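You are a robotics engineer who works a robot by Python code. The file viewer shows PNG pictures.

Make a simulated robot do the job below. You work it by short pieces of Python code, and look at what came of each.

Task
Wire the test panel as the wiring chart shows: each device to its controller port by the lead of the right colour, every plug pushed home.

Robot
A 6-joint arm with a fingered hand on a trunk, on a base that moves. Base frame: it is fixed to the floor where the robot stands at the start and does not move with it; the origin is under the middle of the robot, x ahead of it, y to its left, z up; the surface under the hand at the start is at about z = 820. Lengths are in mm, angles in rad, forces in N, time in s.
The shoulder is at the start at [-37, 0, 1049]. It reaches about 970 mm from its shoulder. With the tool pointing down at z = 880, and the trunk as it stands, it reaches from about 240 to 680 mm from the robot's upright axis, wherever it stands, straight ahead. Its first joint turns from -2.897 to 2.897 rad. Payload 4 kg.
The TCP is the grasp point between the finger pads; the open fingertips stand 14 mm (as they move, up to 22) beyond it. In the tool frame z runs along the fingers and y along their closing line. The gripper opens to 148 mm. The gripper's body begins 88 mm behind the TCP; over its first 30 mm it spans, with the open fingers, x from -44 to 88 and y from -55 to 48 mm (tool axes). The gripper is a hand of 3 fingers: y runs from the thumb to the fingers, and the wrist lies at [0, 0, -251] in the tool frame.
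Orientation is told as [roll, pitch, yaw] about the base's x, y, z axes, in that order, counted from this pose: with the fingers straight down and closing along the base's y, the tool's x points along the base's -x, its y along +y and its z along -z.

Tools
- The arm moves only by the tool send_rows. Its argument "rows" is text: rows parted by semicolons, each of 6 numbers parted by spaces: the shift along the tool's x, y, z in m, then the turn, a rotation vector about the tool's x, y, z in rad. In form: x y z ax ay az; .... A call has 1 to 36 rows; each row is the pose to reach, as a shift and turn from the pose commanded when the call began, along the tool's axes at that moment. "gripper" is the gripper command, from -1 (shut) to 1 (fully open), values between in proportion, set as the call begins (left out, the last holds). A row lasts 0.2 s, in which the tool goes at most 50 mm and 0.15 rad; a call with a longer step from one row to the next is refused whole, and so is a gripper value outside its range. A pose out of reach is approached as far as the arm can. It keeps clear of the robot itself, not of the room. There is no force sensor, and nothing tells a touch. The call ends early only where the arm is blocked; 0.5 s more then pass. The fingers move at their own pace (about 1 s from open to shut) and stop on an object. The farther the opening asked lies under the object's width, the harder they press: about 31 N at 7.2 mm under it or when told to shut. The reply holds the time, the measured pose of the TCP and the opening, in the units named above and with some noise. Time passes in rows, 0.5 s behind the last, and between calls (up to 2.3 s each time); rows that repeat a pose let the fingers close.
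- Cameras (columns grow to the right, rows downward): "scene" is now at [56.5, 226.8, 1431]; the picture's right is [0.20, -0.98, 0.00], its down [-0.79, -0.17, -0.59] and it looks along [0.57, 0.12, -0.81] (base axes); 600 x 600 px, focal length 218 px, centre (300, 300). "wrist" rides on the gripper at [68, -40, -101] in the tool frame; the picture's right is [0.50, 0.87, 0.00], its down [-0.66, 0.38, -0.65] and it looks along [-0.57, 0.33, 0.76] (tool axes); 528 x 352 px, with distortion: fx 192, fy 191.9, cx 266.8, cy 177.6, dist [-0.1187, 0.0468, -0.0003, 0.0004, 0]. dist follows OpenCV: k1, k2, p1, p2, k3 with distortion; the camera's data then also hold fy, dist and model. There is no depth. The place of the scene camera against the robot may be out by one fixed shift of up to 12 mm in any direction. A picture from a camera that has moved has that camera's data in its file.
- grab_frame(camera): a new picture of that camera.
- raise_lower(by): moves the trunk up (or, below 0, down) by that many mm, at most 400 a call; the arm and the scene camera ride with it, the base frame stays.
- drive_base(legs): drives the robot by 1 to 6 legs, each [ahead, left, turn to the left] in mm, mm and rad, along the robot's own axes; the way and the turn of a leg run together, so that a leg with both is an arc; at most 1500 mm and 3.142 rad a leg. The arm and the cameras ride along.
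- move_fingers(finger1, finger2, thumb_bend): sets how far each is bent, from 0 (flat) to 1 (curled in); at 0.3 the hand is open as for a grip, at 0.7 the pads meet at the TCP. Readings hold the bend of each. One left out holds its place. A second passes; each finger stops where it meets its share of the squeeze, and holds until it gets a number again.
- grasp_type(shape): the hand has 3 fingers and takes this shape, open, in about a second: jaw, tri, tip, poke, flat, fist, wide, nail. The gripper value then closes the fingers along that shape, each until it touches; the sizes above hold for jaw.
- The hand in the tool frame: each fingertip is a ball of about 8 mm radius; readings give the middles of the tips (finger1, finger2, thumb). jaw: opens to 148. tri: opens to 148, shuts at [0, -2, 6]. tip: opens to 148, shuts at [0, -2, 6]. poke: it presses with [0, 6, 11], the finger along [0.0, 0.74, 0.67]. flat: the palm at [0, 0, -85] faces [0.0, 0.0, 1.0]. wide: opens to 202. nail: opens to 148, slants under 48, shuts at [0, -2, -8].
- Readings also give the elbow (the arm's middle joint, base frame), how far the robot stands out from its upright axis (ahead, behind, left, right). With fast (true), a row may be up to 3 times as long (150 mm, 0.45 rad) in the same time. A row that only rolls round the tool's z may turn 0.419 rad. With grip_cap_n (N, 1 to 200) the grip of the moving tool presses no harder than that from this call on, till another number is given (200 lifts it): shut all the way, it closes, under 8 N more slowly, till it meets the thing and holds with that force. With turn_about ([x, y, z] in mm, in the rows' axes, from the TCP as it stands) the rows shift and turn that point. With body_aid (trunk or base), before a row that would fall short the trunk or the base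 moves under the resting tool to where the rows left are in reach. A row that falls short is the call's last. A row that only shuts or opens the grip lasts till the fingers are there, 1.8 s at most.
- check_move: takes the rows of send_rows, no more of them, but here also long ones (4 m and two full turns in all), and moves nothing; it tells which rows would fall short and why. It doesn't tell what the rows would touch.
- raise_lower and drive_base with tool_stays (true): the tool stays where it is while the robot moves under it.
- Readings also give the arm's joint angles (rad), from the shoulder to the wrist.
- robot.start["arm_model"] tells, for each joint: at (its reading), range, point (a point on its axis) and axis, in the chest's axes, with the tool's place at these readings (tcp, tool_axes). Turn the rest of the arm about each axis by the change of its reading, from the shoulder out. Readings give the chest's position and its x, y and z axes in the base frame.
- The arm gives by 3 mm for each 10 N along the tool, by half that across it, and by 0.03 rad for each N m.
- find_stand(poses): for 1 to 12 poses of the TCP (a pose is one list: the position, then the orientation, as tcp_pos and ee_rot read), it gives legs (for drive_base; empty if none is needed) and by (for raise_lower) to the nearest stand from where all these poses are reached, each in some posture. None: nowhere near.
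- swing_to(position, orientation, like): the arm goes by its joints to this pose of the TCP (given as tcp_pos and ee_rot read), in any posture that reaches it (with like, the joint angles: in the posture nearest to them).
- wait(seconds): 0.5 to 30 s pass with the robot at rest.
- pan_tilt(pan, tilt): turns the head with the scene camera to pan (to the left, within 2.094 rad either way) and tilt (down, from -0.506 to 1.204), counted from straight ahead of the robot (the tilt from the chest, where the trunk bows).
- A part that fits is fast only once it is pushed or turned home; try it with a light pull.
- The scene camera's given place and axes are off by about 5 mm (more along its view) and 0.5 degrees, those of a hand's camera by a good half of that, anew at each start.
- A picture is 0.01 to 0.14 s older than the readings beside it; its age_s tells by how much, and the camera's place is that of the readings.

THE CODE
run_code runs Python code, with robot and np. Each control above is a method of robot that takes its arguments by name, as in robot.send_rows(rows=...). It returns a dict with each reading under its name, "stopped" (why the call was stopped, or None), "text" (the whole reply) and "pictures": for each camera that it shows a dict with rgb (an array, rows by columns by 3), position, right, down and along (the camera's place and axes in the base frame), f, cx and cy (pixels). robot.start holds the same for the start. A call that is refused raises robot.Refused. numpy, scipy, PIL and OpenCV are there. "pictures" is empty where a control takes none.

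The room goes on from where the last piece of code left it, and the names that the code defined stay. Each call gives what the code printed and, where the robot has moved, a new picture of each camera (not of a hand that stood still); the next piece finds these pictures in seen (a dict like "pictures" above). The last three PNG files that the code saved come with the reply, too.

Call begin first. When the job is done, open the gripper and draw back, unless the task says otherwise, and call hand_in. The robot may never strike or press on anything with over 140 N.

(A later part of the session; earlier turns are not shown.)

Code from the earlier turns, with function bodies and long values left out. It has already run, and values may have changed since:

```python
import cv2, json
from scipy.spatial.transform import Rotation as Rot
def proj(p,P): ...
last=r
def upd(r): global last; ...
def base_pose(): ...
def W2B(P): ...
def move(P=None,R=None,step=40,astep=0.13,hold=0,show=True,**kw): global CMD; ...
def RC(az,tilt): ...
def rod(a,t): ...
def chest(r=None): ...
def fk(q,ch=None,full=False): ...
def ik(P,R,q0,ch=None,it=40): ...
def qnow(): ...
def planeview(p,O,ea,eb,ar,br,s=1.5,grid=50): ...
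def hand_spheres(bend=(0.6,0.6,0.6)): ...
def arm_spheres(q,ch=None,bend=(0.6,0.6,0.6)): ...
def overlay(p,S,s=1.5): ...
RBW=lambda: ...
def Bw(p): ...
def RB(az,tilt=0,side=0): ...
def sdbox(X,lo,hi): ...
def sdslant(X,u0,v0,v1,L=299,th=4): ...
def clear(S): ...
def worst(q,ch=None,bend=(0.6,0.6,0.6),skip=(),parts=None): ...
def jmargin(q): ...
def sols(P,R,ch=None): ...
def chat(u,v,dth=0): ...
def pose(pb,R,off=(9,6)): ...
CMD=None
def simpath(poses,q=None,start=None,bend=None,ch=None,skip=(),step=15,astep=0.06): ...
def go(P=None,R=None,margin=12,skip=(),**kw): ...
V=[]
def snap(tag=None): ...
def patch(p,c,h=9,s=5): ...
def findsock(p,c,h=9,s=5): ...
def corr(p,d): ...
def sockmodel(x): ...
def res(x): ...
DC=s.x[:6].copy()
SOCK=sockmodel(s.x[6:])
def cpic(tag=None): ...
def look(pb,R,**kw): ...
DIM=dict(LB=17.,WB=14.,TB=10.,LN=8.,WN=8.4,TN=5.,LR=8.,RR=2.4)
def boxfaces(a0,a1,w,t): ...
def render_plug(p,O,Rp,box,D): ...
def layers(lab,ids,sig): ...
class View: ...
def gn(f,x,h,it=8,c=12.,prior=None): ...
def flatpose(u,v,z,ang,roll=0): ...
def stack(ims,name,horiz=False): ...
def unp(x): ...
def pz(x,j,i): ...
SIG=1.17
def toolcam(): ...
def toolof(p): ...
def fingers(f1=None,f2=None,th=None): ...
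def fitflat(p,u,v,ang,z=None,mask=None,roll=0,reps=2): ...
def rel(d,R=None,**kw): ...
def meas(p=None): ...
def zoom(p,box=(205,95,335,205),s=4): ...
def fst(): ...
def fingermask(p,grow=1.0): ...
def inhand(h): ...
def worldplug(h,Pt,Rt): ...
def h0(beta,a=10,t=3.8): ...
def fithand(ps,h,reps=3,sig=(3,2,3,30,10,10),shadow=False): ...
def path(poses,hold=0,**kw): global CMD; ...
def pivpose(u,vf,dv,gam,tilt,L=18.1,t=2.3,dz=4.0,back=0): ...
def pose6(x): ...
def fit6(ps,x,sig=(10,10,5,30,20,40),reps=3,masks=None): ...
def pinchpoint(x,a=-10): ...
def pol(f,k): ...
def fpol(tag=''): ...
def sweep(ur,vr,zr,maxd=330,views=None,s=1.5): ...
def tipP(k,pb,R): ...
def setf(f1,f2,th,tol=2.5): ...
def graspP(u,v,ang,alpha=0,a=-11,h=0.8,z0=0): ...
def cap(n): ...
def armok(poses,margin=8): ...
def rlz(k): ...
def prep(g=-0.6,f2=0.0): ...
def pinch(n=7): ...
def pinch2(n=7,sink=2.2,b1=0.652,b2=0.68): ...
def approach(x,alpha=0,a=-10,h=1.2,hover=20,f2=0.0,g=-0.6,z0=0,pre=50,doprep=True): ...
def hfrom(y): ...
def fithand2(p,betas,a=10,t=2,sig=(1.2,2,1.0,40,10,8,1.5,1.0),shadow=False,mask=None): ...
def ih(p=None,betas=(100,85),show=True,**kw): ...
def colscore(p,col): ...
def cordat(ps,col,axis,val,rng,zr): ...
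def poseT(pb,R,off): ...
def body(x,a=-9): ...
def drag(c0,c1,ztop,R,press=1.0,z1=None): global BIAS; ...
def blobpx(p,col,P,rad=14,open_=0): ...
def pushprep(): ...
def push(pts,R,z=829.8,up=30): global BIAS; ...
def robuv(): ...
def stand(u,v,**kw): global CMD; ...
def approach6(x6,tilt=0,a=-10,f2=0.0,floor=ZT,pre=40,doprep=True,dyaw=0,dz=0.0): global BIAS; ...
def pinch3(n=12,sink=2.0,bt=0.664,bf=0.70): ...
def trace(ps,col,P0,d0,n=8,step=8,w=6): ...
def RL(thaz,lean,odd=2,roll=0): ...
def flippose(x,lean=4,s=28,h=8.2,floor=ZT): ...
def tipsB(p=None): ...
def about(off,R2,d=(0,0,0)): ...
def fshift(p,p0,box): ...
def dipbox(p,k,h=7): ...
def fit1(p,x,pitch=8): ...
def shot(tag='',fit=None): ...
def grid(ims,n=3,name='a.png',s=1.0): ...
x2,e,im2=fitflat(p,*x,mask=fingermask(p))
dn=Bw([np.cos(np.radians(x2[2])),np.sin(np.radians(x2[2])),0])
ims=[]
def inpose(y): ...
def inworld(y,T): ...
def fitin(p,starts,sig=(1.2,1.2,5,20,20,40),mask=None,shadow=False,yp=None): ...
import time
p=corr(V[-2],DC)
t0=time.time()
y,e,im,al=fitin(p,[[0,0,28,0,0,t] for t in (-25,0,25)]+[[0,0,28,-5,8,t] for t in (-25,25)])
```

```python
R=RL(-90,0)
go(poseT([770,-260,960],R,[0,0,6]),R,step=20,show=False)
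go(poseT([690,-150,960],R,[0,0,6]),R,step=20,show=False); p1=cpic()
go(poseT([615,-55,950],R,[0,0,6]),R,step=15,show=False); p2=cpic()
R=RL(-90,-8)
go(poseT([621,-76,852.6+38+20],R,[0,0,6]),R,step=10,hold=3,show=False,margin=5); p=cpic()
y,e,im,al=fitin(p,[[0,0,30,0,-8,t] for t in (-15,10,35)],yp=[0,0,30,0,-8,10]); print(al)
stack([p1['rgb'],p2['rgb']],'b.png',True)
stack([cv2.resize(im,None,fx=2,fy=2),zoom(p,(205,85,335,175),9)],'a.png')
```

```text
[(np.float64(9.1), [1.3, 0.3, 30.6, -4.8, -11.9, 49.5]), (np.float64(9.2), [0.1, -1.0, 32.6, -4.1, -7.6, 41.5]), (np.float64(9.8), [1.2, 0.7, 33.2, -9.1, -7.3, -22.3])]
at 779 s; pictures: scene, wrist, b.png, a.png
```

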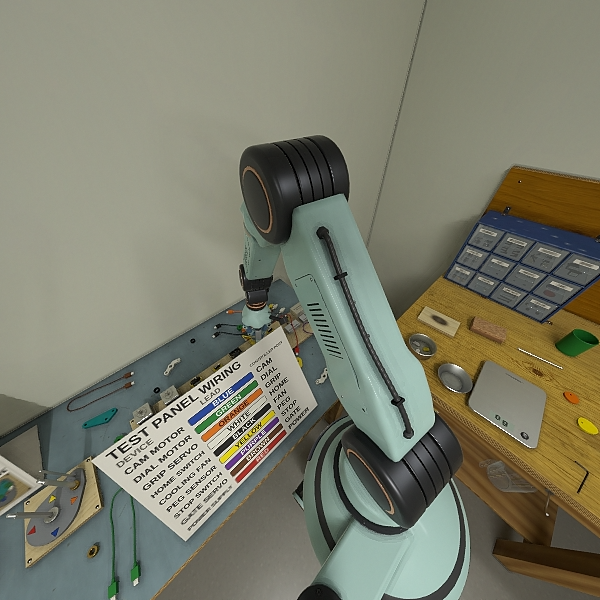

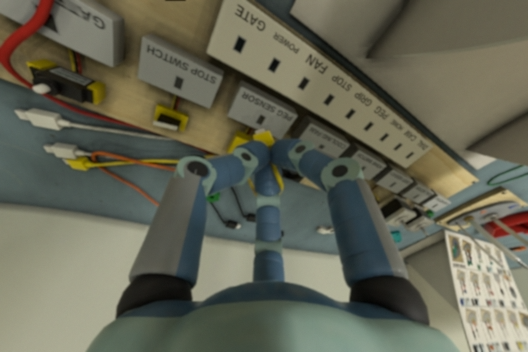

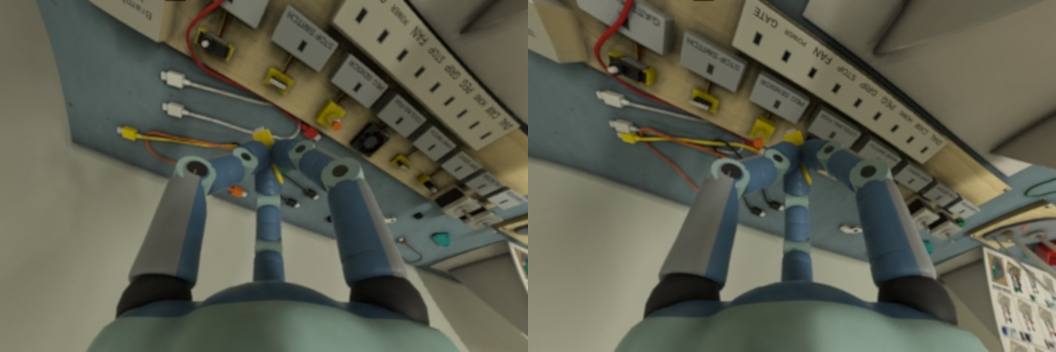

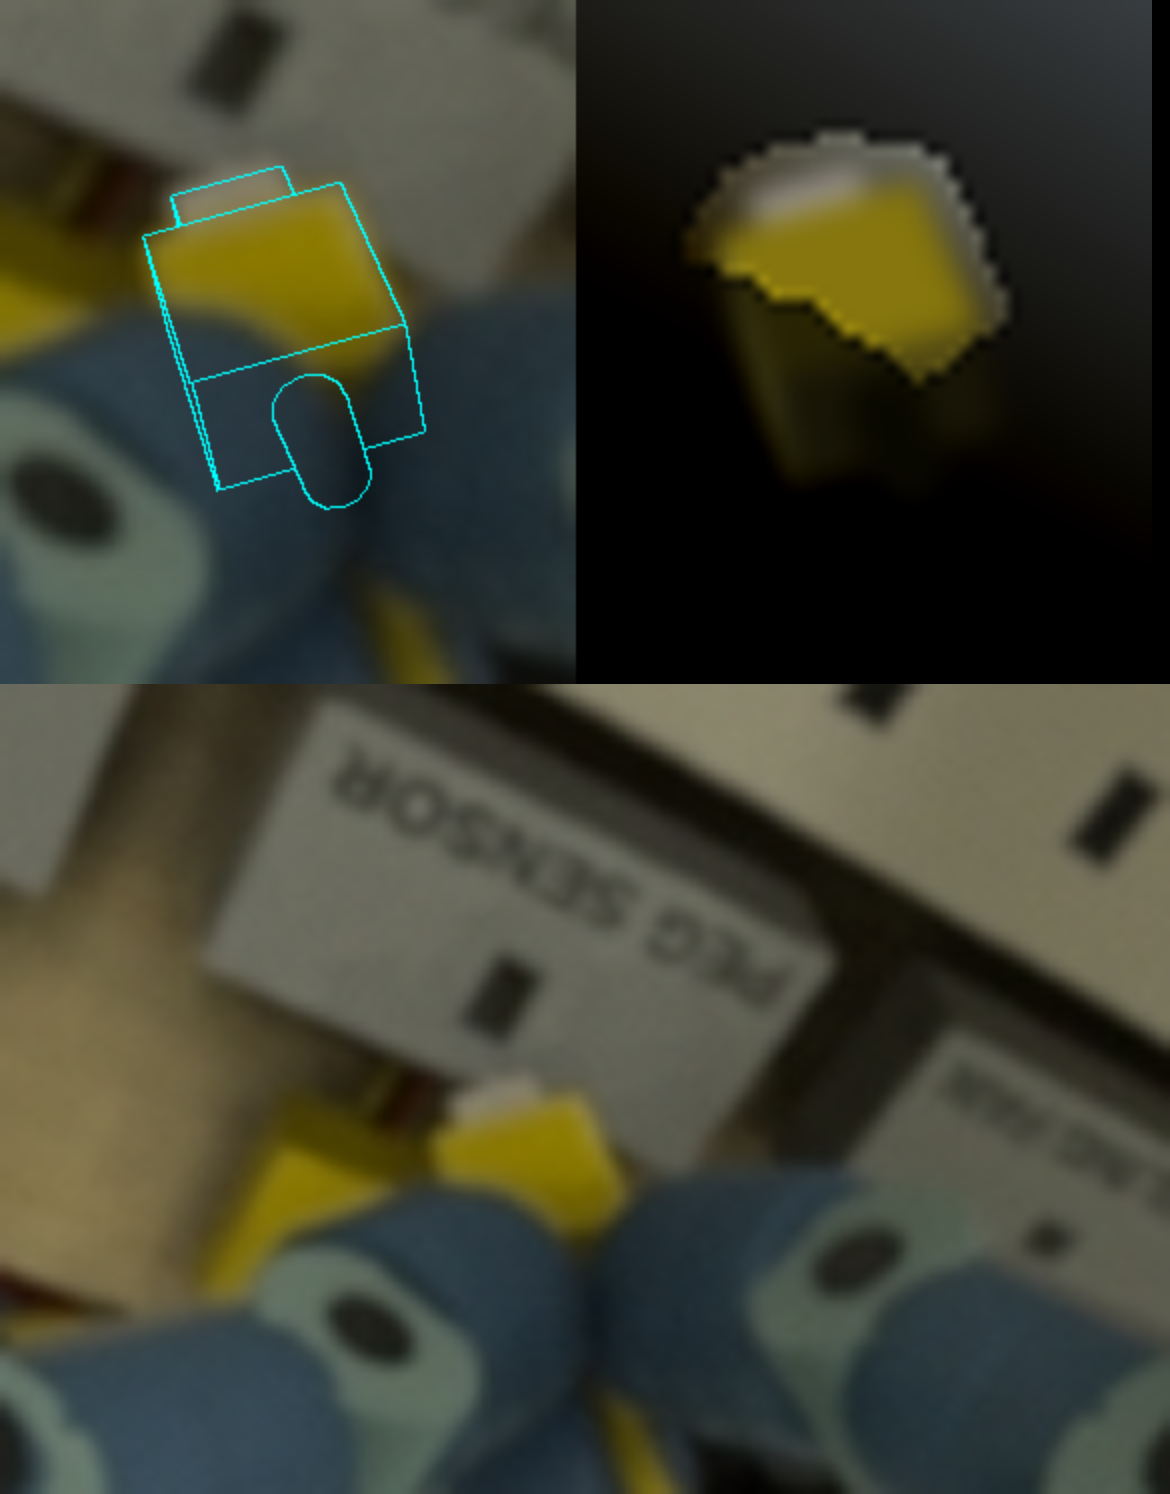

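```python
def alignR(y,R0,flip=None):
    """tool rotation that makes the plug vertical with its wide side along u"""
    O,Rp=inpose(y); best=None
    for sgn in (1,-1):
        W=RBW()@np.array([[0,sgn,0],[0,0,-sgn],[-1,0,0.]]); R=W@Rp.T
        a=np.linalg.norm(Rot.from_matrix(R@R0.T).as_rotvec())
        if best is None or (a<best[0])!=bool(flip): best=(a,R)
    return best[1]
def nose(y): O,Rp=inpose(y); return O+Rp[:,0]*DIM['LN']
def report(y,p):
    T=toolof(p); O,Rp=inworld(y,T); n=W2B(O+Rp[:,0]*DIM['LN']); A=RBW().T@Rp
    return np.round(n,1),'lean u,v',np.round(np.degrees(A[:2,0]),1),'yaw',round((np.degrees(np.arctan2(A[1,1],A[0,1]))+90)%180-90,1)
print(last['joint angles'],np.linalg.det(alignR(y,CMD[1])))
cap(25); fingers(0.71,0.71,0.71); print(last['fingertips'])
y=np.array([0.5,0,31,-4,-10,46.]); S=np.array([*SOCK['dPEG'][:2],852.6]); print(S)
R=alignR(y,CMD[1]); 
go(poseT(S+[0,12,6],R,nose(y)),R,step=6,astep=0.08,hold=3,show=False,margin=3); p=cpic()
y,e,im,al=fitin(p,[[0,0,30,0,-8,t] for t in (30,50,70)],yp=[0,0,31,0,-8,50]); print(al,report(y,p),last['joint angles'])
stack([cv2.resize(im,None,fx=2,fy=2),zoom(p,(205,85,335,175),9)],'a.png')
```

```text
[0.155, 0.574, 0.0, 1.953, 0.278, 0.576, -1.96] 1.0000000000000007
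[[7.3, 3.9, 6.0], [-7.4, 3.7, 5.7], [-0.2, -5.9, 4.7]]
[620.9 -75.7 852.6]
[(np.float64(5.5), [0.5, -0.1, 33.4, -9.4, -6.3, 47.4]), (np.float64(5.5), [0.5, 0.2, 33.4, -9.5, -7.0, 47.0]), (np.float64(5.5), [0.5, -0.1, 33.4, -9.5, -6.4, 46.9])] (array([621.9, -58.4, 856.8]), 'lean u,v', array([1.1, 6.3]), 'yaw', np.float64(-2.2)) [0.082, 0.679, 0.0, 1.792, 0.087, 0.782, -2.524]
at 784 s; pictures: scene, wrist, a.png
```

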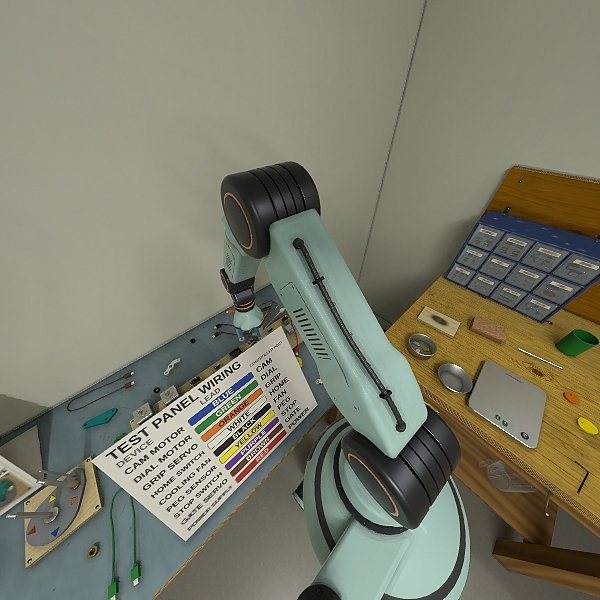

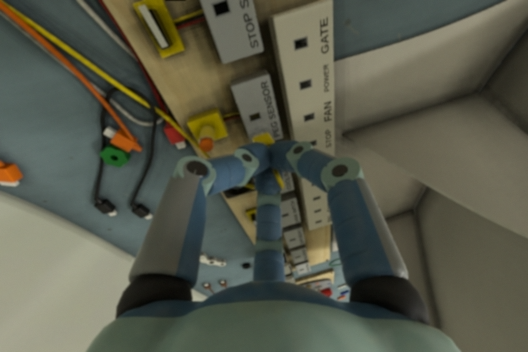

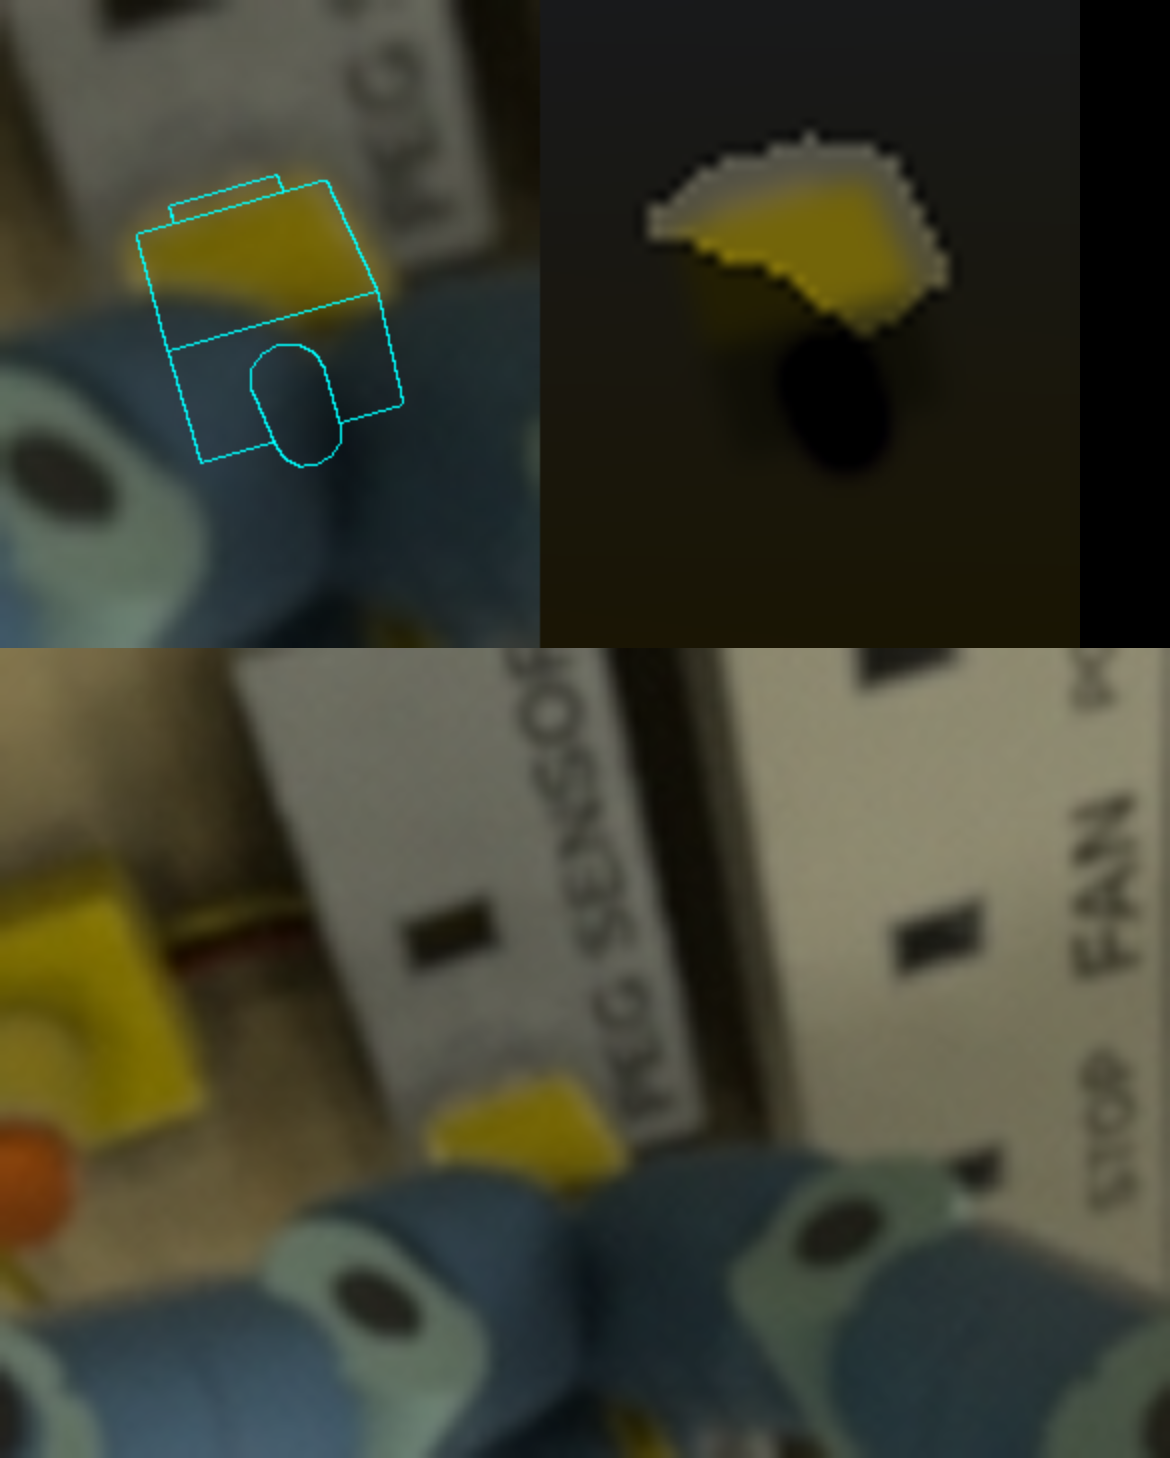

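```python
def yel(p,box=(245,122,285,146)):
    im=p['rgb'][box[1]:box[3],box[0]:box[2]].astype(np.float32); w=np.clip((im[...,1]-im[...,2])/(im.sum(2)+20)-0.06,0,None)
    Y,X=np.mgrid[box[1]:box[3],box[0]:box[2]]; return np.round([(w*X).sum()/w.sum(),(w*Y).sum()/w.sum(),w.sum()],2)
y=np.array([0.5,0,32,-9,-7,47.]); R=alignR(y,CMD[1])
BIAS=meas(p)[0]-CMD[0]; print(BIAS)
move(poseT(S+[0,12,4],R,nose(y))-BIAS,R,step=4,hold=3,show=False); ims=[]
for i in range(8):
    if i: rel([0,0,-1.2],hold=1,show=False)
    p=cpic(); Pt,Rt=meas(p); print(np.round(W2B(Pt+Rt@nose(y))-S,1),yel(p)); ims.append(zoom(p,(235,105,295,160),7))
grid(ims,4)
```

```text
[-0.3  0.9  1. ]
[ 0.  12.2  4.2] [264.3 138.   52.5]
[ 0.3 11.4  2.7] [264.1 137.8  53.4]
[-0.  12.   2.1] [264.  137.8  53. ]
[ 0.2 11.9  0.2] [263.7 137.7  53.3]
[-0.5 12.4 -0.5] [263.9 137.2  55.2]
[ 0.  12.3 -2.7] [263.5 137.2  55.2]
[-0.  12.7 -3.4] [263.3 137.1  54.5]
[-0.  12.7 -3.5] [263.5 137.1  56.3]
at 789 s; pictures: scene, wrist, a.png
```

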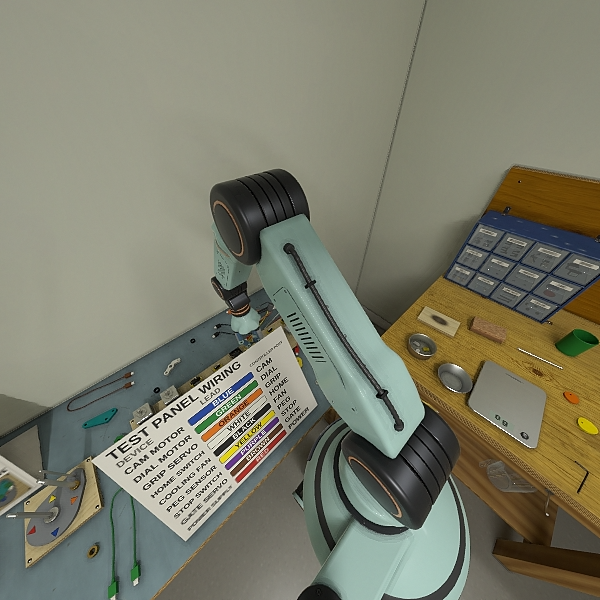

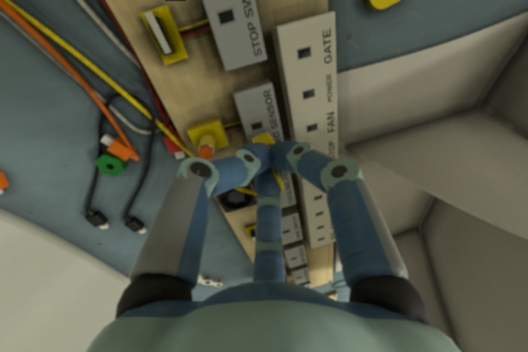

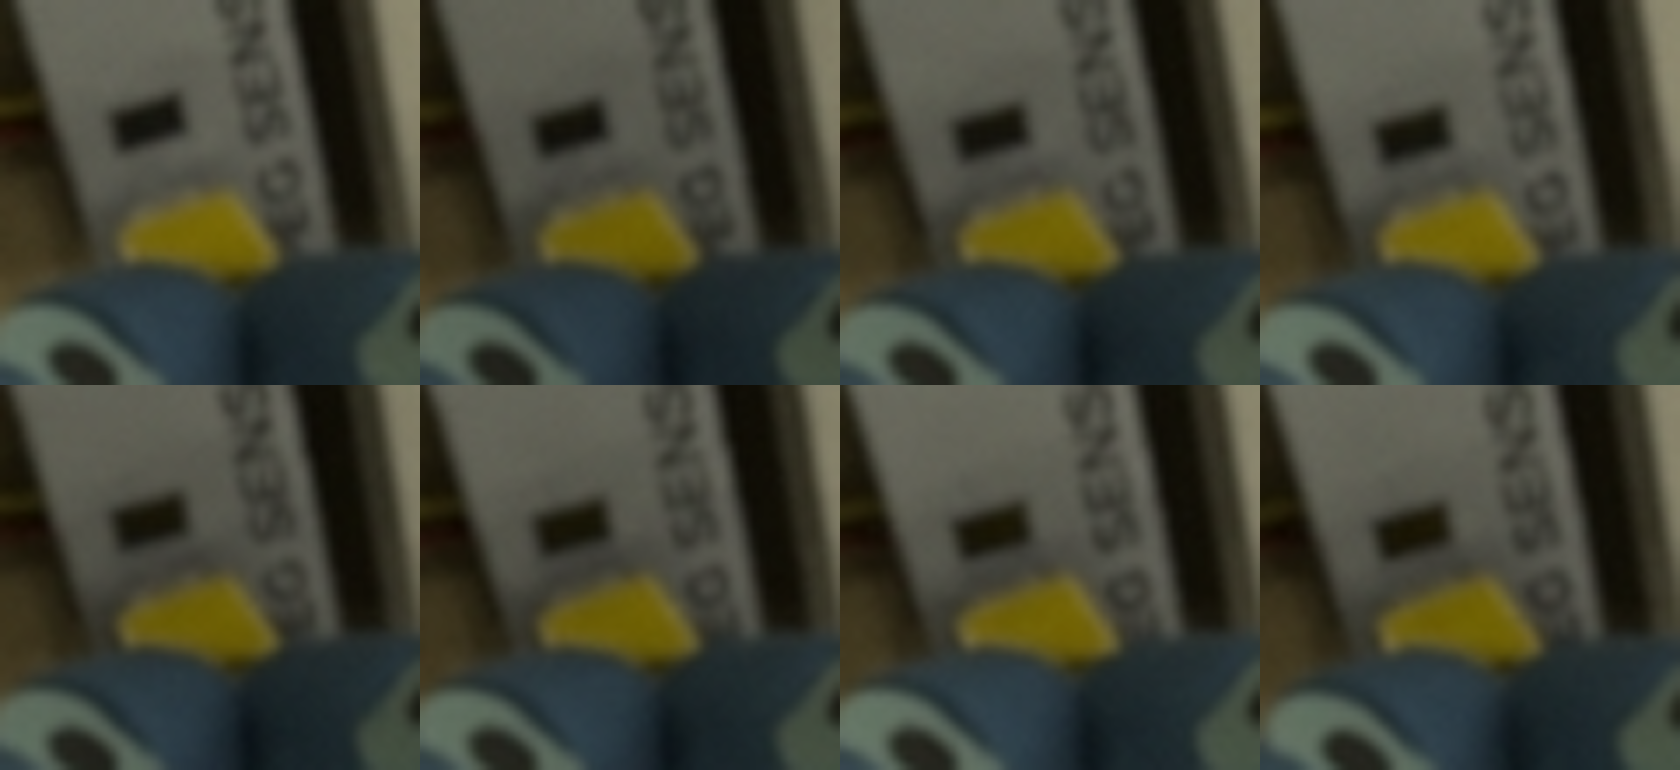

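```python
ims=[]
for i in range(4):
    rel([0,0,-1.2],hold=1,show=False)
    p=cpic(); Pt,Rt=meas(p); print(np.round(W2B(Pt+Rt@nose(y))-S,1),np.round(Pt-CMD[0]-BIAS,1),yel(p),last['fingertips']); ims.append(zoom(p,(235,105,295,160),7))
grid(ims,4)
y2,e,im,al=fitin(p,[[0,0,d,-5,-8,47] for d in (24,27,30)],yp=[0,0,27,0,-8,50]); print(al,report(y2,p)); stack([cv2.resize(im,None,fx=2,fy=2)],'b.png')
```

```text
[-0.8 12.9 -4.2] [-1.1  0.5  1.4] [263.2 137.2  53.6] [[7.0, 4.6, 4.8], [-8.2, 3.5, 5.4], [0.0, -7.4, 5.6]]
[-0.5 12.8 -3.7] [-0.8  0.6  3.1] [262.9 137.2  54. ] [[6.5, 3.3, 6.3], [-8.4, 2.4, 6.8], [0.0, -7.4, 5.6]]
[-0.8 11.8 -5.9] [-0.8 -0.5  2.1] [263.5 137.6  54.8] [[8.8, 3.8, 4.0], [-5.3, 3.2, 3.9], [-0.1, -6.5, 3.1]]
[-0.3 12.7 -4.4] [-0.5  0.5  4.8] [263.2 137.5  48.6] [[4.7, 3.7, 5.5], [-8.5, 3.0, 6.3], [0.7, -7.6, 5.1]]
[(np.float64(6.9), [0.8, 0.2, 30.1, -8.7, -10.8, 45.7]), (np.float64(6.9), [0.7, 0.2, 29.7, -8.3, -11.0, 45.6]), (np.float64(7.0), [0.6, 0.2, 31.2, -9.2, -9.6, 45.3])] (array([621. , -65.5, 850.2]), 'lean u,v', array([ 2.7, -2.6]), 'yaw', np.float64(1.7))
at 793 s; pictures: scene, wrist, a.png, b.png
```

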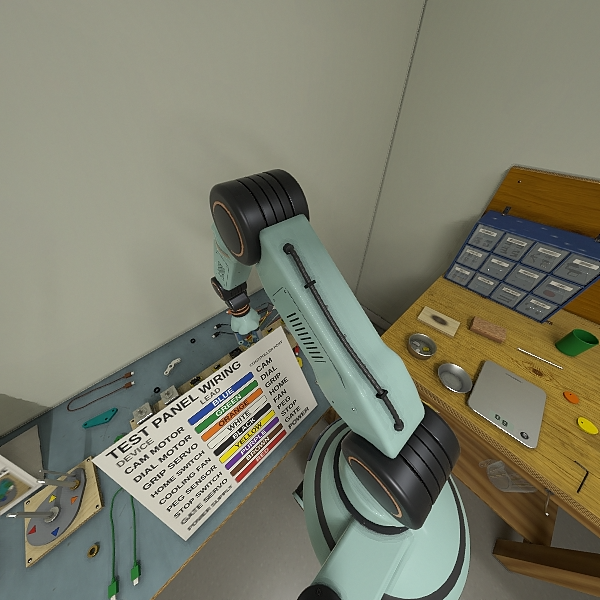

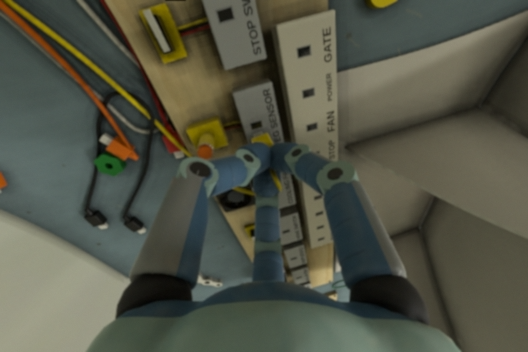

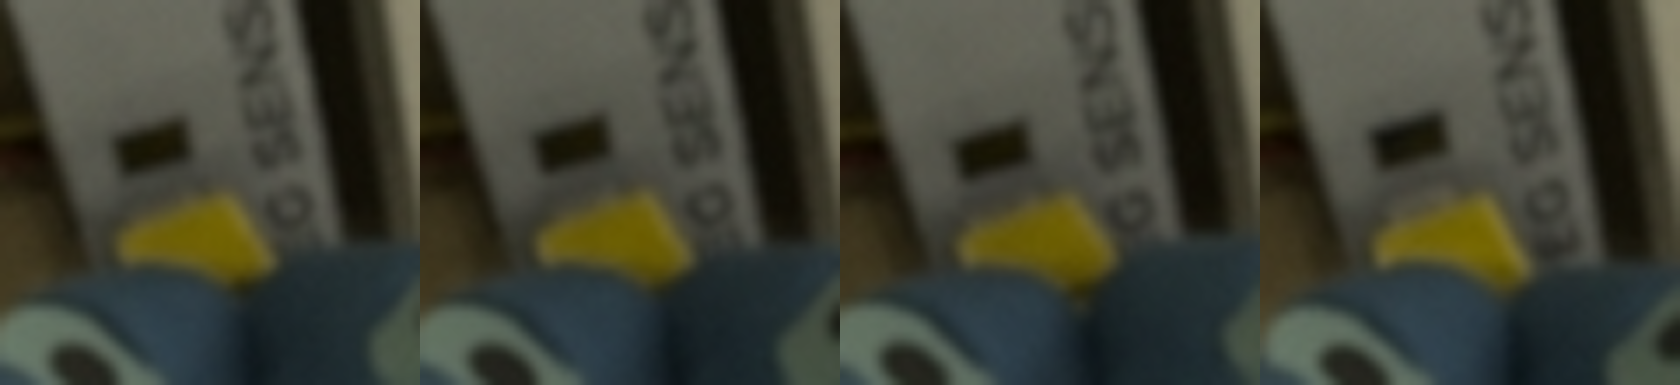

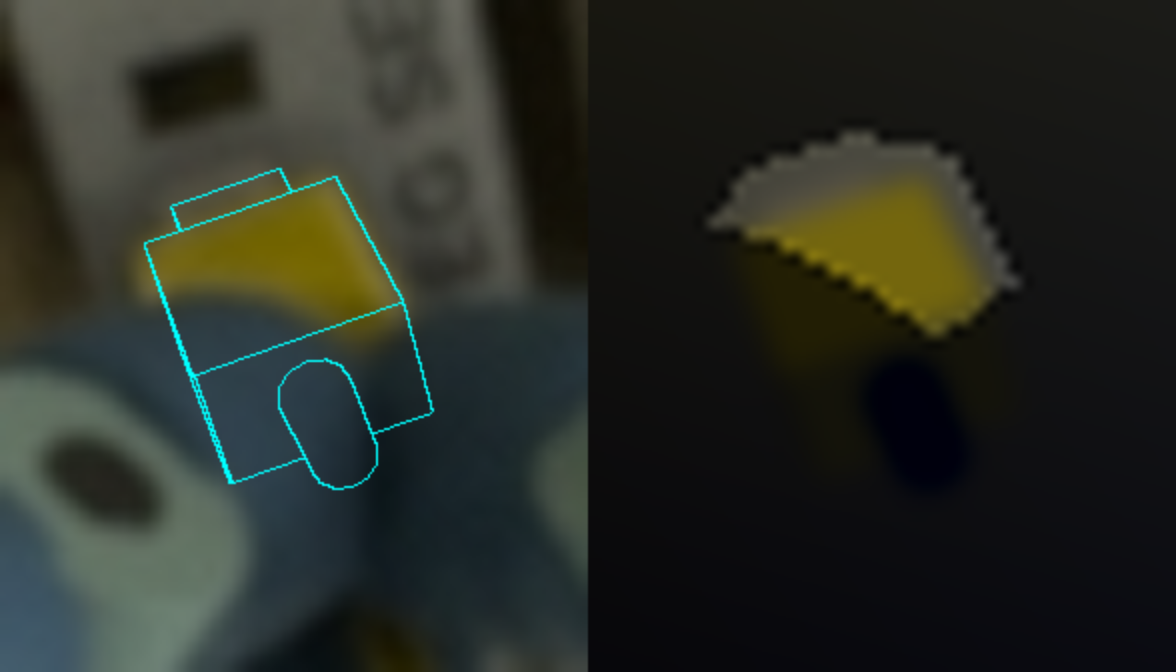

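```python
rel([0,0,8],step=3,hold=3,show=False)
def nosefit(p,y,d=28.5,S=None):
    y0=np.array(y,float); y0[2]=d; y0[:2]=0
    y,e,im,al=fitin(p,[y0],yp=y0,sig=(0.8,0.8,0.2,10,10,15)); return y,e,im
p=cpic(); y,e,im=nosefit(p,y); print(np.round(y,1),round(e,1),report(y,p),findsock(p,S,h=6.5))
R=alignR(y,CMD[1]); Pt,Rt=toolof(p); n=W2B(Pt+Rt@nose(y)); s_=findsock(p,S,h=6.5); s_=S if s_ is None else s_[0]
d=Bw(s_+[0,0,2.5]-n); move(*about(nose(y),R,d),step=4,hold=3,show=False)
p=cpic(); y,e,im2=nosefit(p,y); print(np.round(y,1),round(e,1),report(y,p))
def over(p,y,S,box=(240,108,290,152),s=14):
    im=zoom(p,box,s).copy(); O,Rp=inworld(y,toolof(p))
    def poly(X,c):
        q=(proj(p,X)-box[:2]+0.5)*s; cv2.polylines(im,[q.astype(np.int32)],True,c,1,cv2.LINE_AA)
    sq=np.array([[1,1],[1,-1],[-1,-1],[-1,1]])
    poly(np.array([O+Rp@[DIM['LN'],a*4.05,b*2] for a,b in sq]),(0,255,255))
    poly(np.array([O+Rp@[0,a*6.9,b*4.3] for a,b in sq]),(255,255,0))
    poly(np.array([Bw(S+[a*4.6,b*2.7,0]) for a,b in sq]),(255,0,255))
    return im
stack([over(p,y,S),zoom(p,(240,108,290,152),14)],'a.png',True); stack([cv2.resize(i,None,fx=2,fy=2) for i in (im,im2)],'b.png')
```

```text
[ 0.8 -0.8 28.6 -2.4 -3.  41.9] 6.2 (array([615.9, -67.3, 855.7]), 'lean u,v', array([-7.1, -1.8]), 'yaw', np.float64(5.1)) (array([621. , -76.6, 852.6]), np.float64(43.08), (np.float64(8.415537050789961), np.float64(5.0180796178914004)))
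[ 1.1 -1.2 28.6 -3.  -1.9 42.9] 7.0 (array([620.7, -75.1, 854.5]), 'lean u,v', array([-0.3,  1.2]), 'yaw', np.float64(-0.9))
at 796 s; pictures: scene, wrist, a.png, b.png
```

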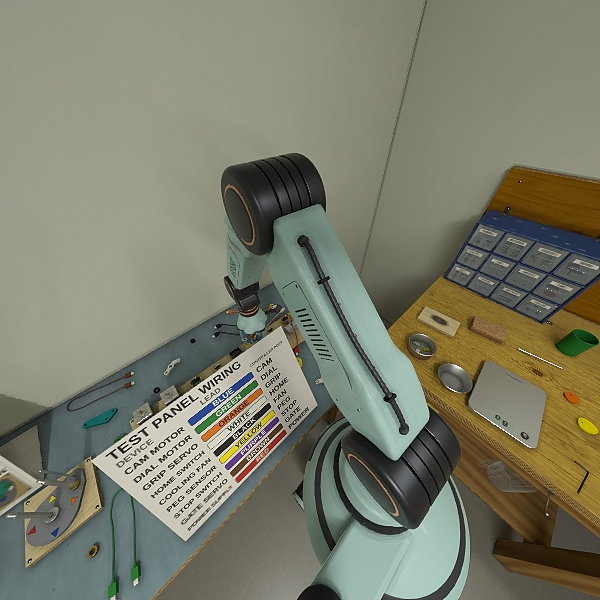

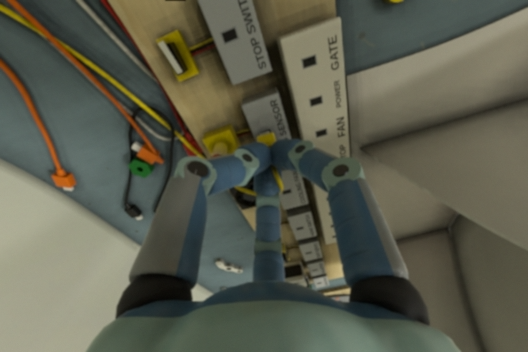

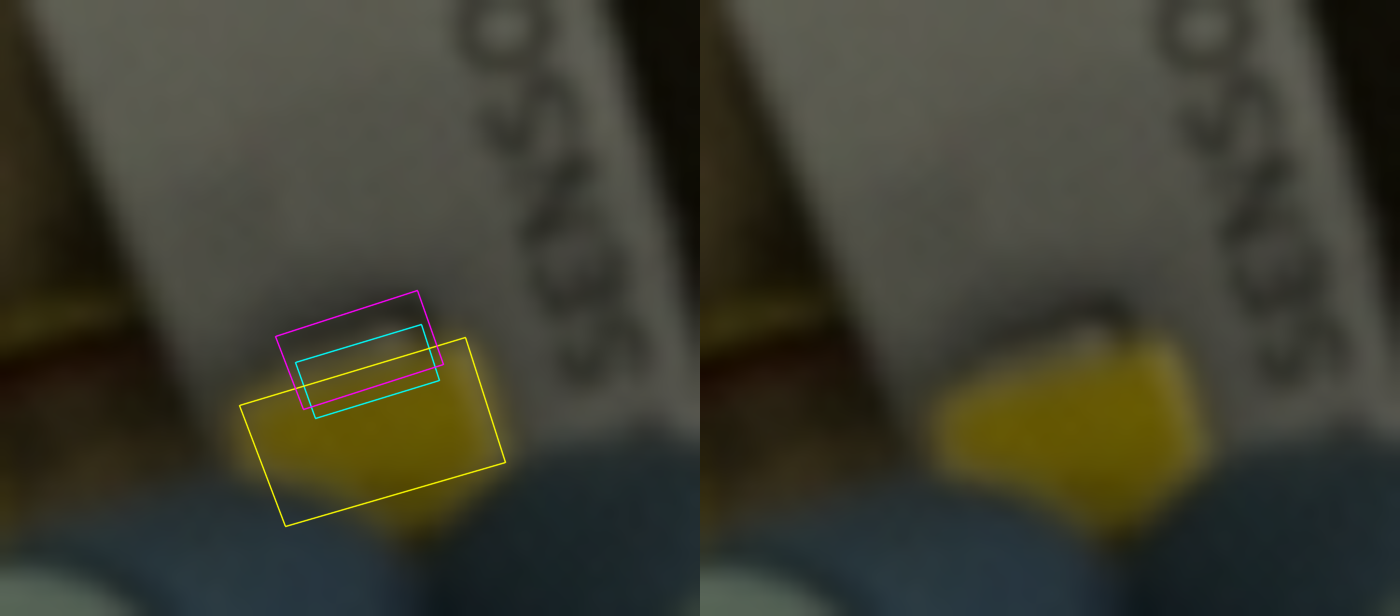

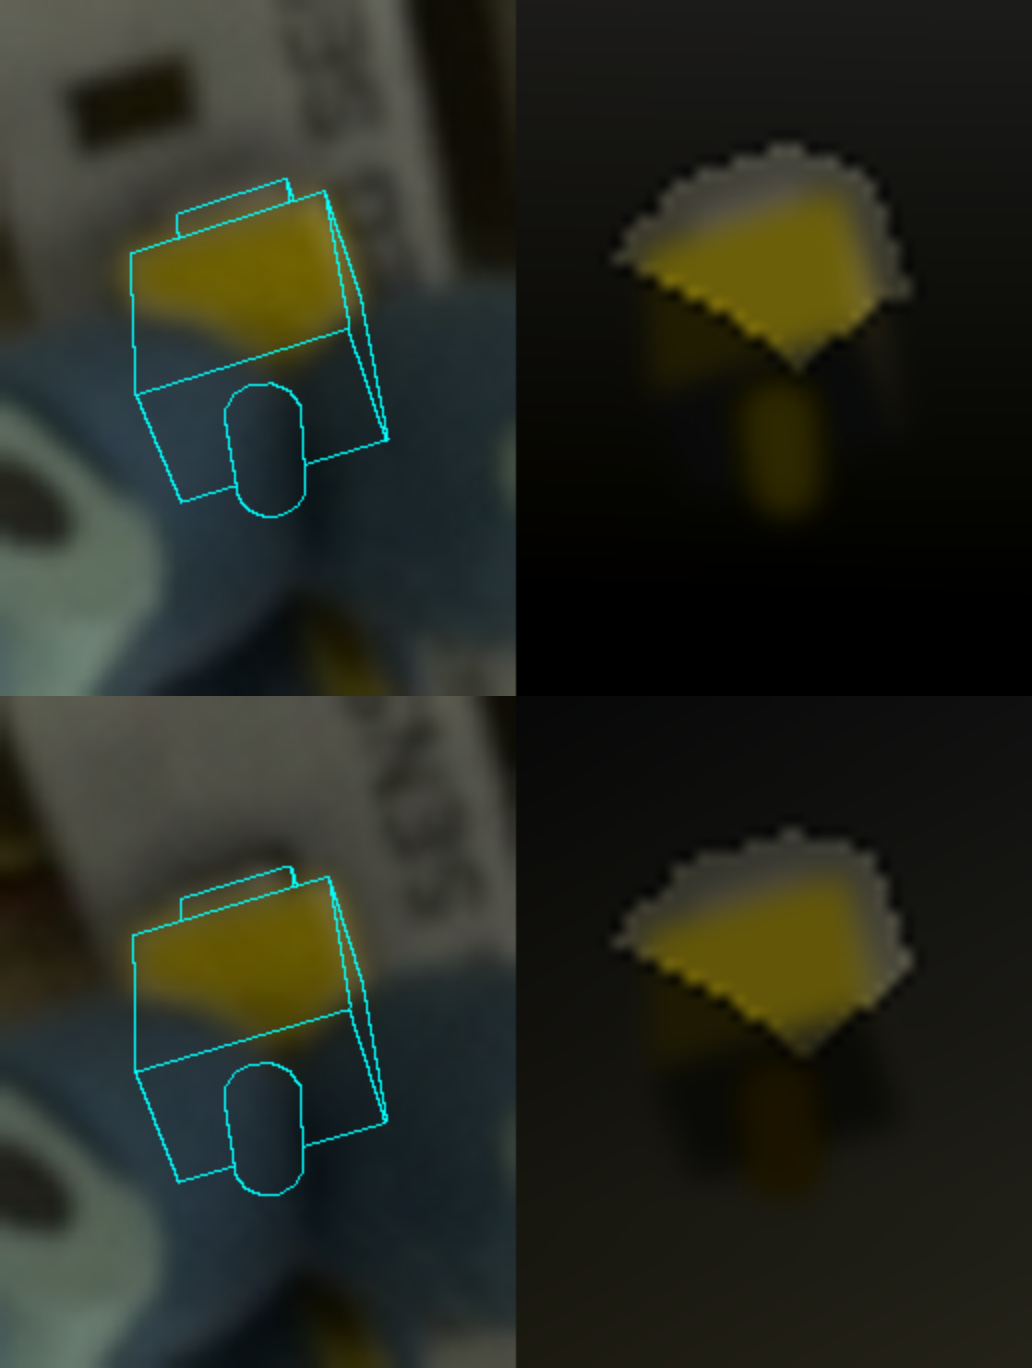

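```python
BIAS=meas(p)[0]-CMD[0]; print(BIAS); ims=[]
for i in range(6):
    rel([0,0,-1.5],hold=1,show=False)
    p=cpic(); Pt,Rt=meas(p); n=W2B(Pt+Rt@nose(y))-S; er=W2B(Pt-CMD[0]-BIAS); print(np.round(n,1),np.round(er,1),yel(p)); ims.append(zoom(p,(240,108,290,152),9))
    if er[2]>2.2: break
grid(ims,3)
```

```text
[-0.5  0.6  0.5]
[-0.2  1.   0.3] [-0.6  0.3  0.4] [263.1 137.3  59. ]
[ 0.2  0.8 -0.3] [-0.1  0.1  1.2] [263.  137.5  56.9]
[ 0.3  0.8 -1.1] [-0.1  0.2  1.9] [263.2 137.9  55.8]
[-0.2  1.9 -1.3] [-0.5  1.2  3.3] [263.6 137.8  65.2]
at 800 s; pictures: scene, wrist, a.png
```

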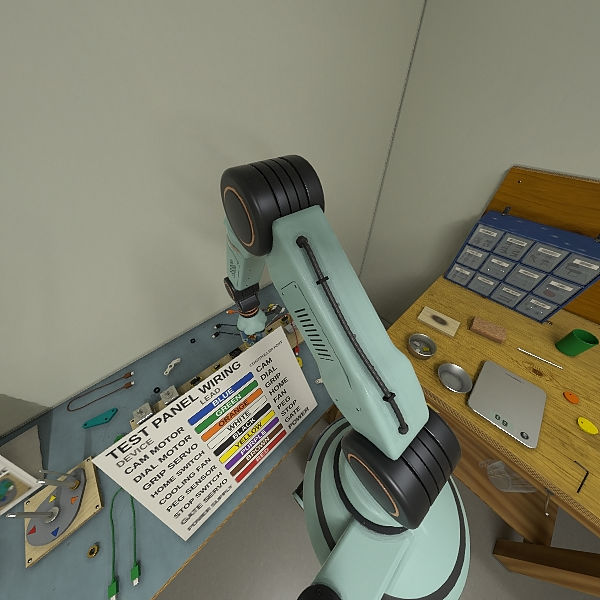

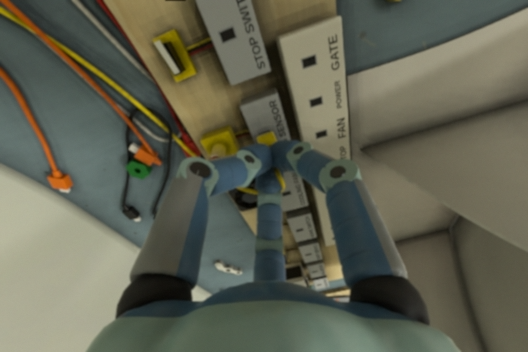

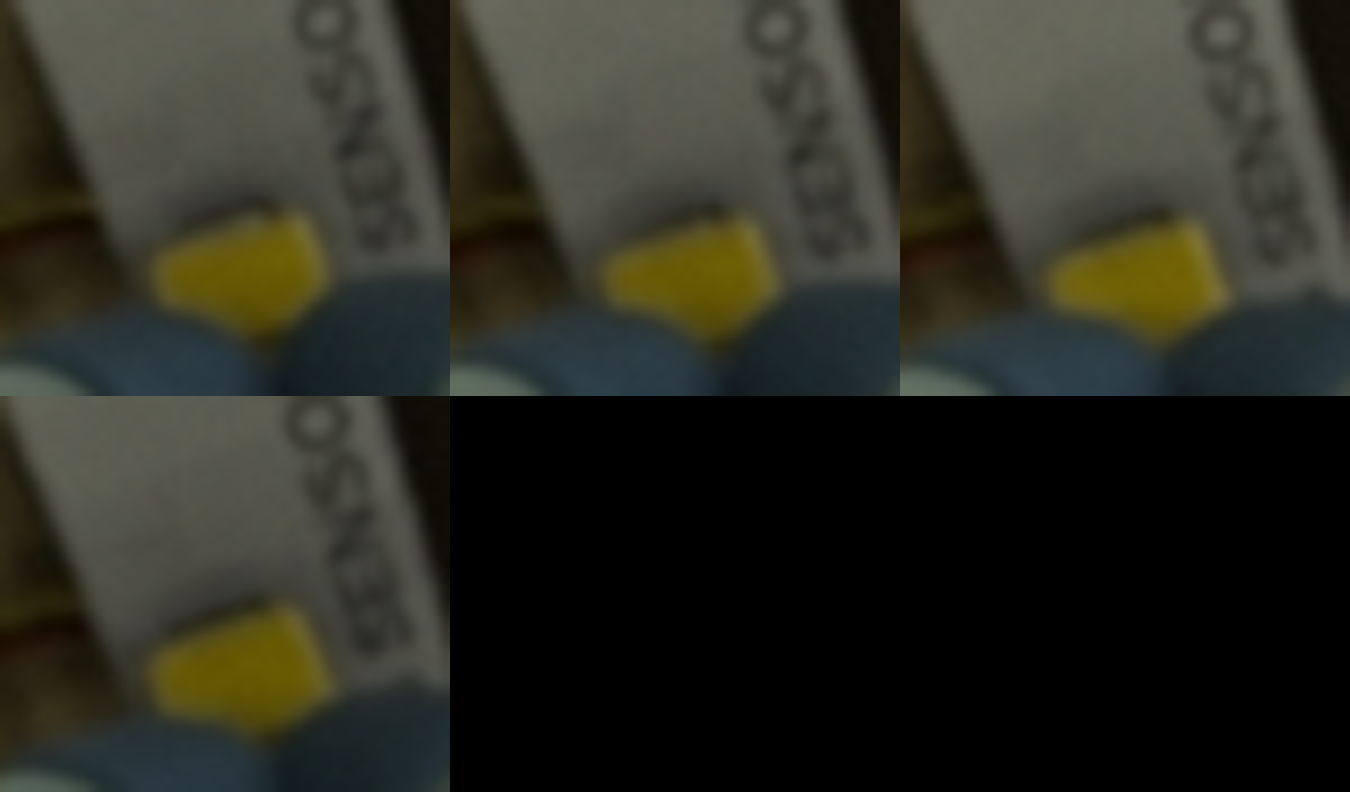

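```python
rel([0,0,6],step=3,hold=2,show=False); p=cpic(); y,e,im=nosefit(p,y); print(np.round(y,1),round(e,1),report(y,p)); ims=[zoom(p,(240,108,290,152),9)]
n=W2B(toolof(p)[0]+toolof(p)[1]@nose(y)); tgt=S+[-0.3,-0.9,1.5]
move(*about(nose(y),alignR(y,CMD[1]),Bw(tgt-n)),step=3,hold=3,show=False)
p=cpic(); y,e,im=nosefit(p,y); print(np.round(y,1),round(e,1),report(y,p)); ims.append(zoom(p,(240,108,290,152),9))
BIAS=meas(p)[0]-CMD[0]
for i in range(6):
    rel([0,0,-1.5],hold=1,show=False)
    p=cpic(); Pt,Rt=meas(p); n=W2B(Pt+Rt@nose(y))-S; er=W2B(Pt-CMD[0]-BIAS); print(np.round(n,1),np.round(er,1),yel(p)); ims.append(zoom(p,(240,108,290,152),9))
    if er[2]>1.8: break
grid(ims,4)
```

```text
[ 1.2 -1.3 28.6 -3.4 -0.8 41.6] 8.3 (array([621.7, -74.2, 853.4]), 'lean u,v', array([-0.8,  2.2]), 'yaw', np.float64(0.4))
[ 1.4 -0.9 28.6 -4.5 -2.4 42.5] 7.1 (array([619.6, -76.6, 854.4]), 'lean u,v', array([ 2. , -0.2]), 'yaw', np.float64(-1.0))
[-0.5 -1.4  0.9] [-0.3 -0.9  0.7] [263.3 138.   56. ]
[ 1.3 -0.7 -0.5] [ 1.6 -0.1  0.7] [263.1 137.6  61.2]
[ 0.4 -1.  -0.8] [ 0.7 -0.5  1.9] [263.7 138.3  54.9]
at 804 s; pictures: scene, wrist, a.png
```

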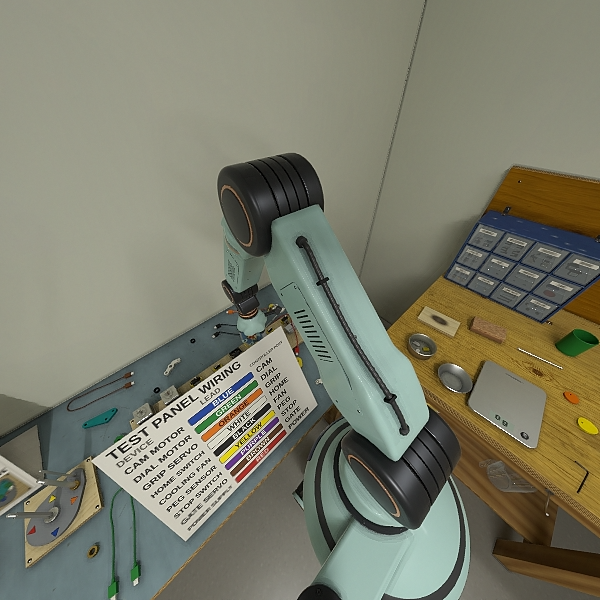

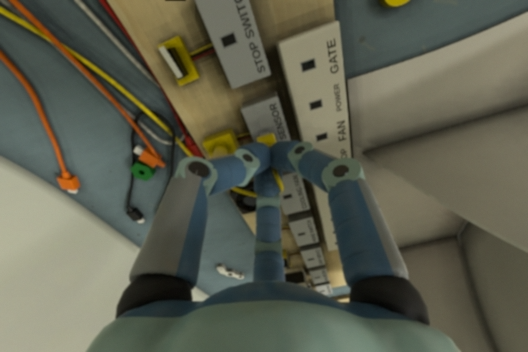

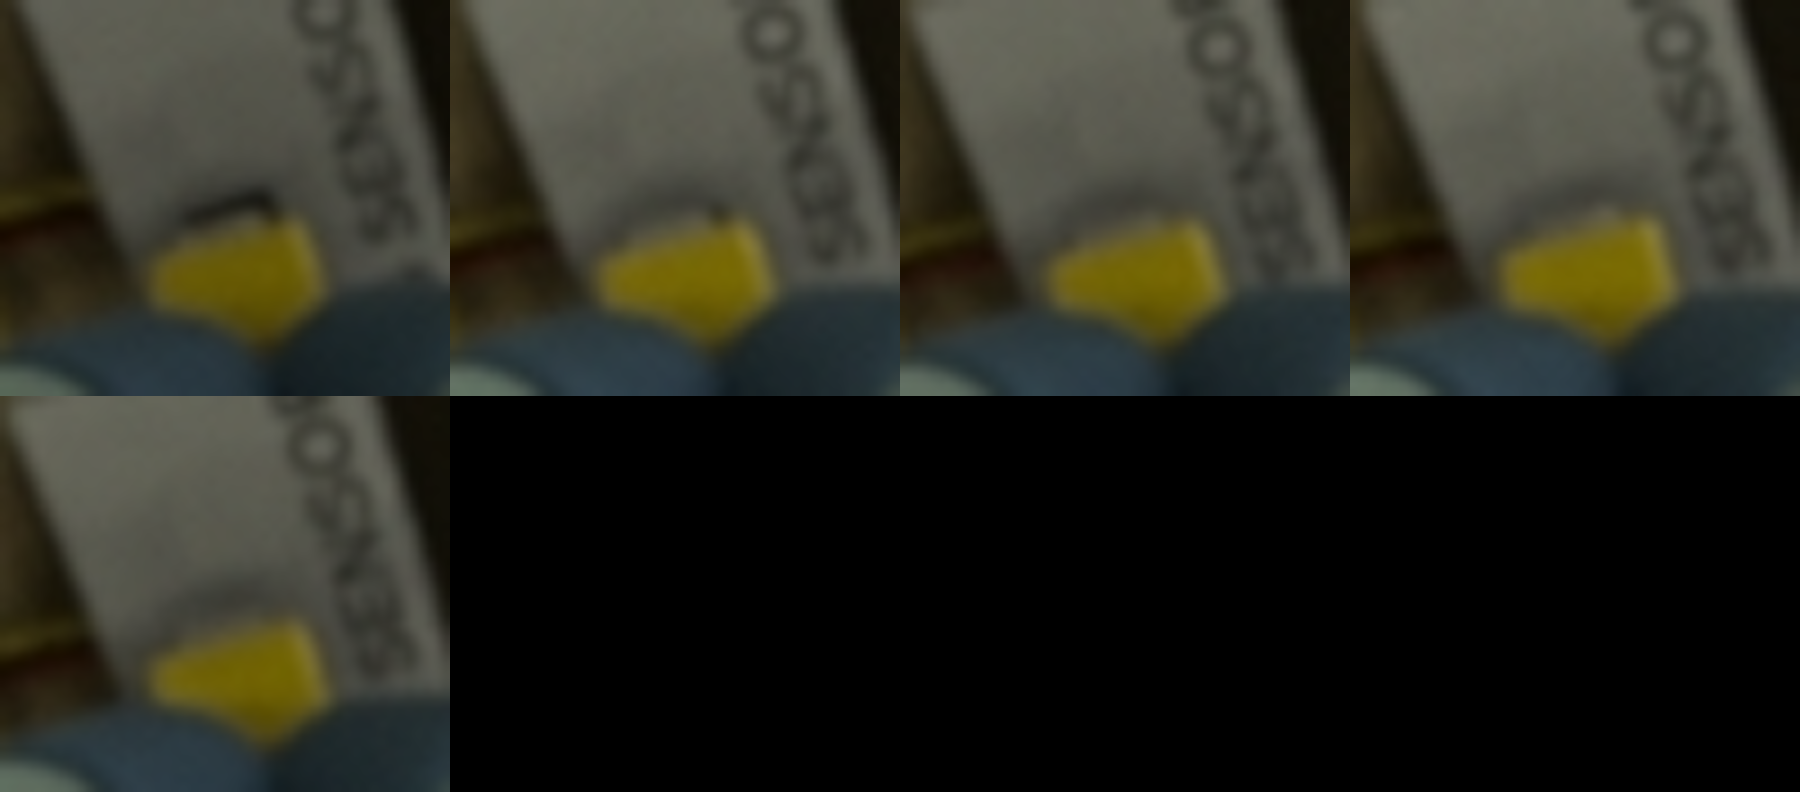

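```python
def wiggle(c,r,n=8,turns=1,dz=0):
    P0,R0=base_pose(); ps=[(P0+Bw([c[0]+r*np.cos(a),c[1]+r*np.sin(a),dz*(i+1)/(n*turns)]),R0) for i,a in enumerate(np.arange(n*turns)*2*np.pi/n)]
    path(ps+[(P0+Bw([c[0],c[1],dz]),R0)],hold=1)
ims=[]
def stat():
    p=cpic(); Pt,Rt=meas(p); n=W2B(Pt+Rt@nose(y))-S; er=W2B(Pt-CMD[0]-BIAS); print(np.round(n,1),np.round(er,1),yel(p)); ims.append(zoom(p,(240,108,290,152),9)); return n,er
rel(Bw([-0.7,0.9,0.4]),hold=1,show=False); stat()
wiggle((0,0),1.2); stat()
wiggle((0,0),2.0); stat()
rel([0,0,-1.5],hold=1,show=False); stat()
grid(ims,4)
```

```text
[0.1 0.2 0.1] [ 1.1 -0.2  2.4] [263.1 137.1  57.7]
[-1.6  0.9 -1.5] [-0.5  0.5  0.9] [264.1 138.6  40.7]
[-1.6  0.8 -1.5] [-0.5  0.4  0.9] [263.8 138.7  38.4]
[-1.1  0.7 -2.5] [-0.1  0.3  1.4] [264.2 138.8  39.4]
at 811 s; pictures: scene, wrist, a.png
```

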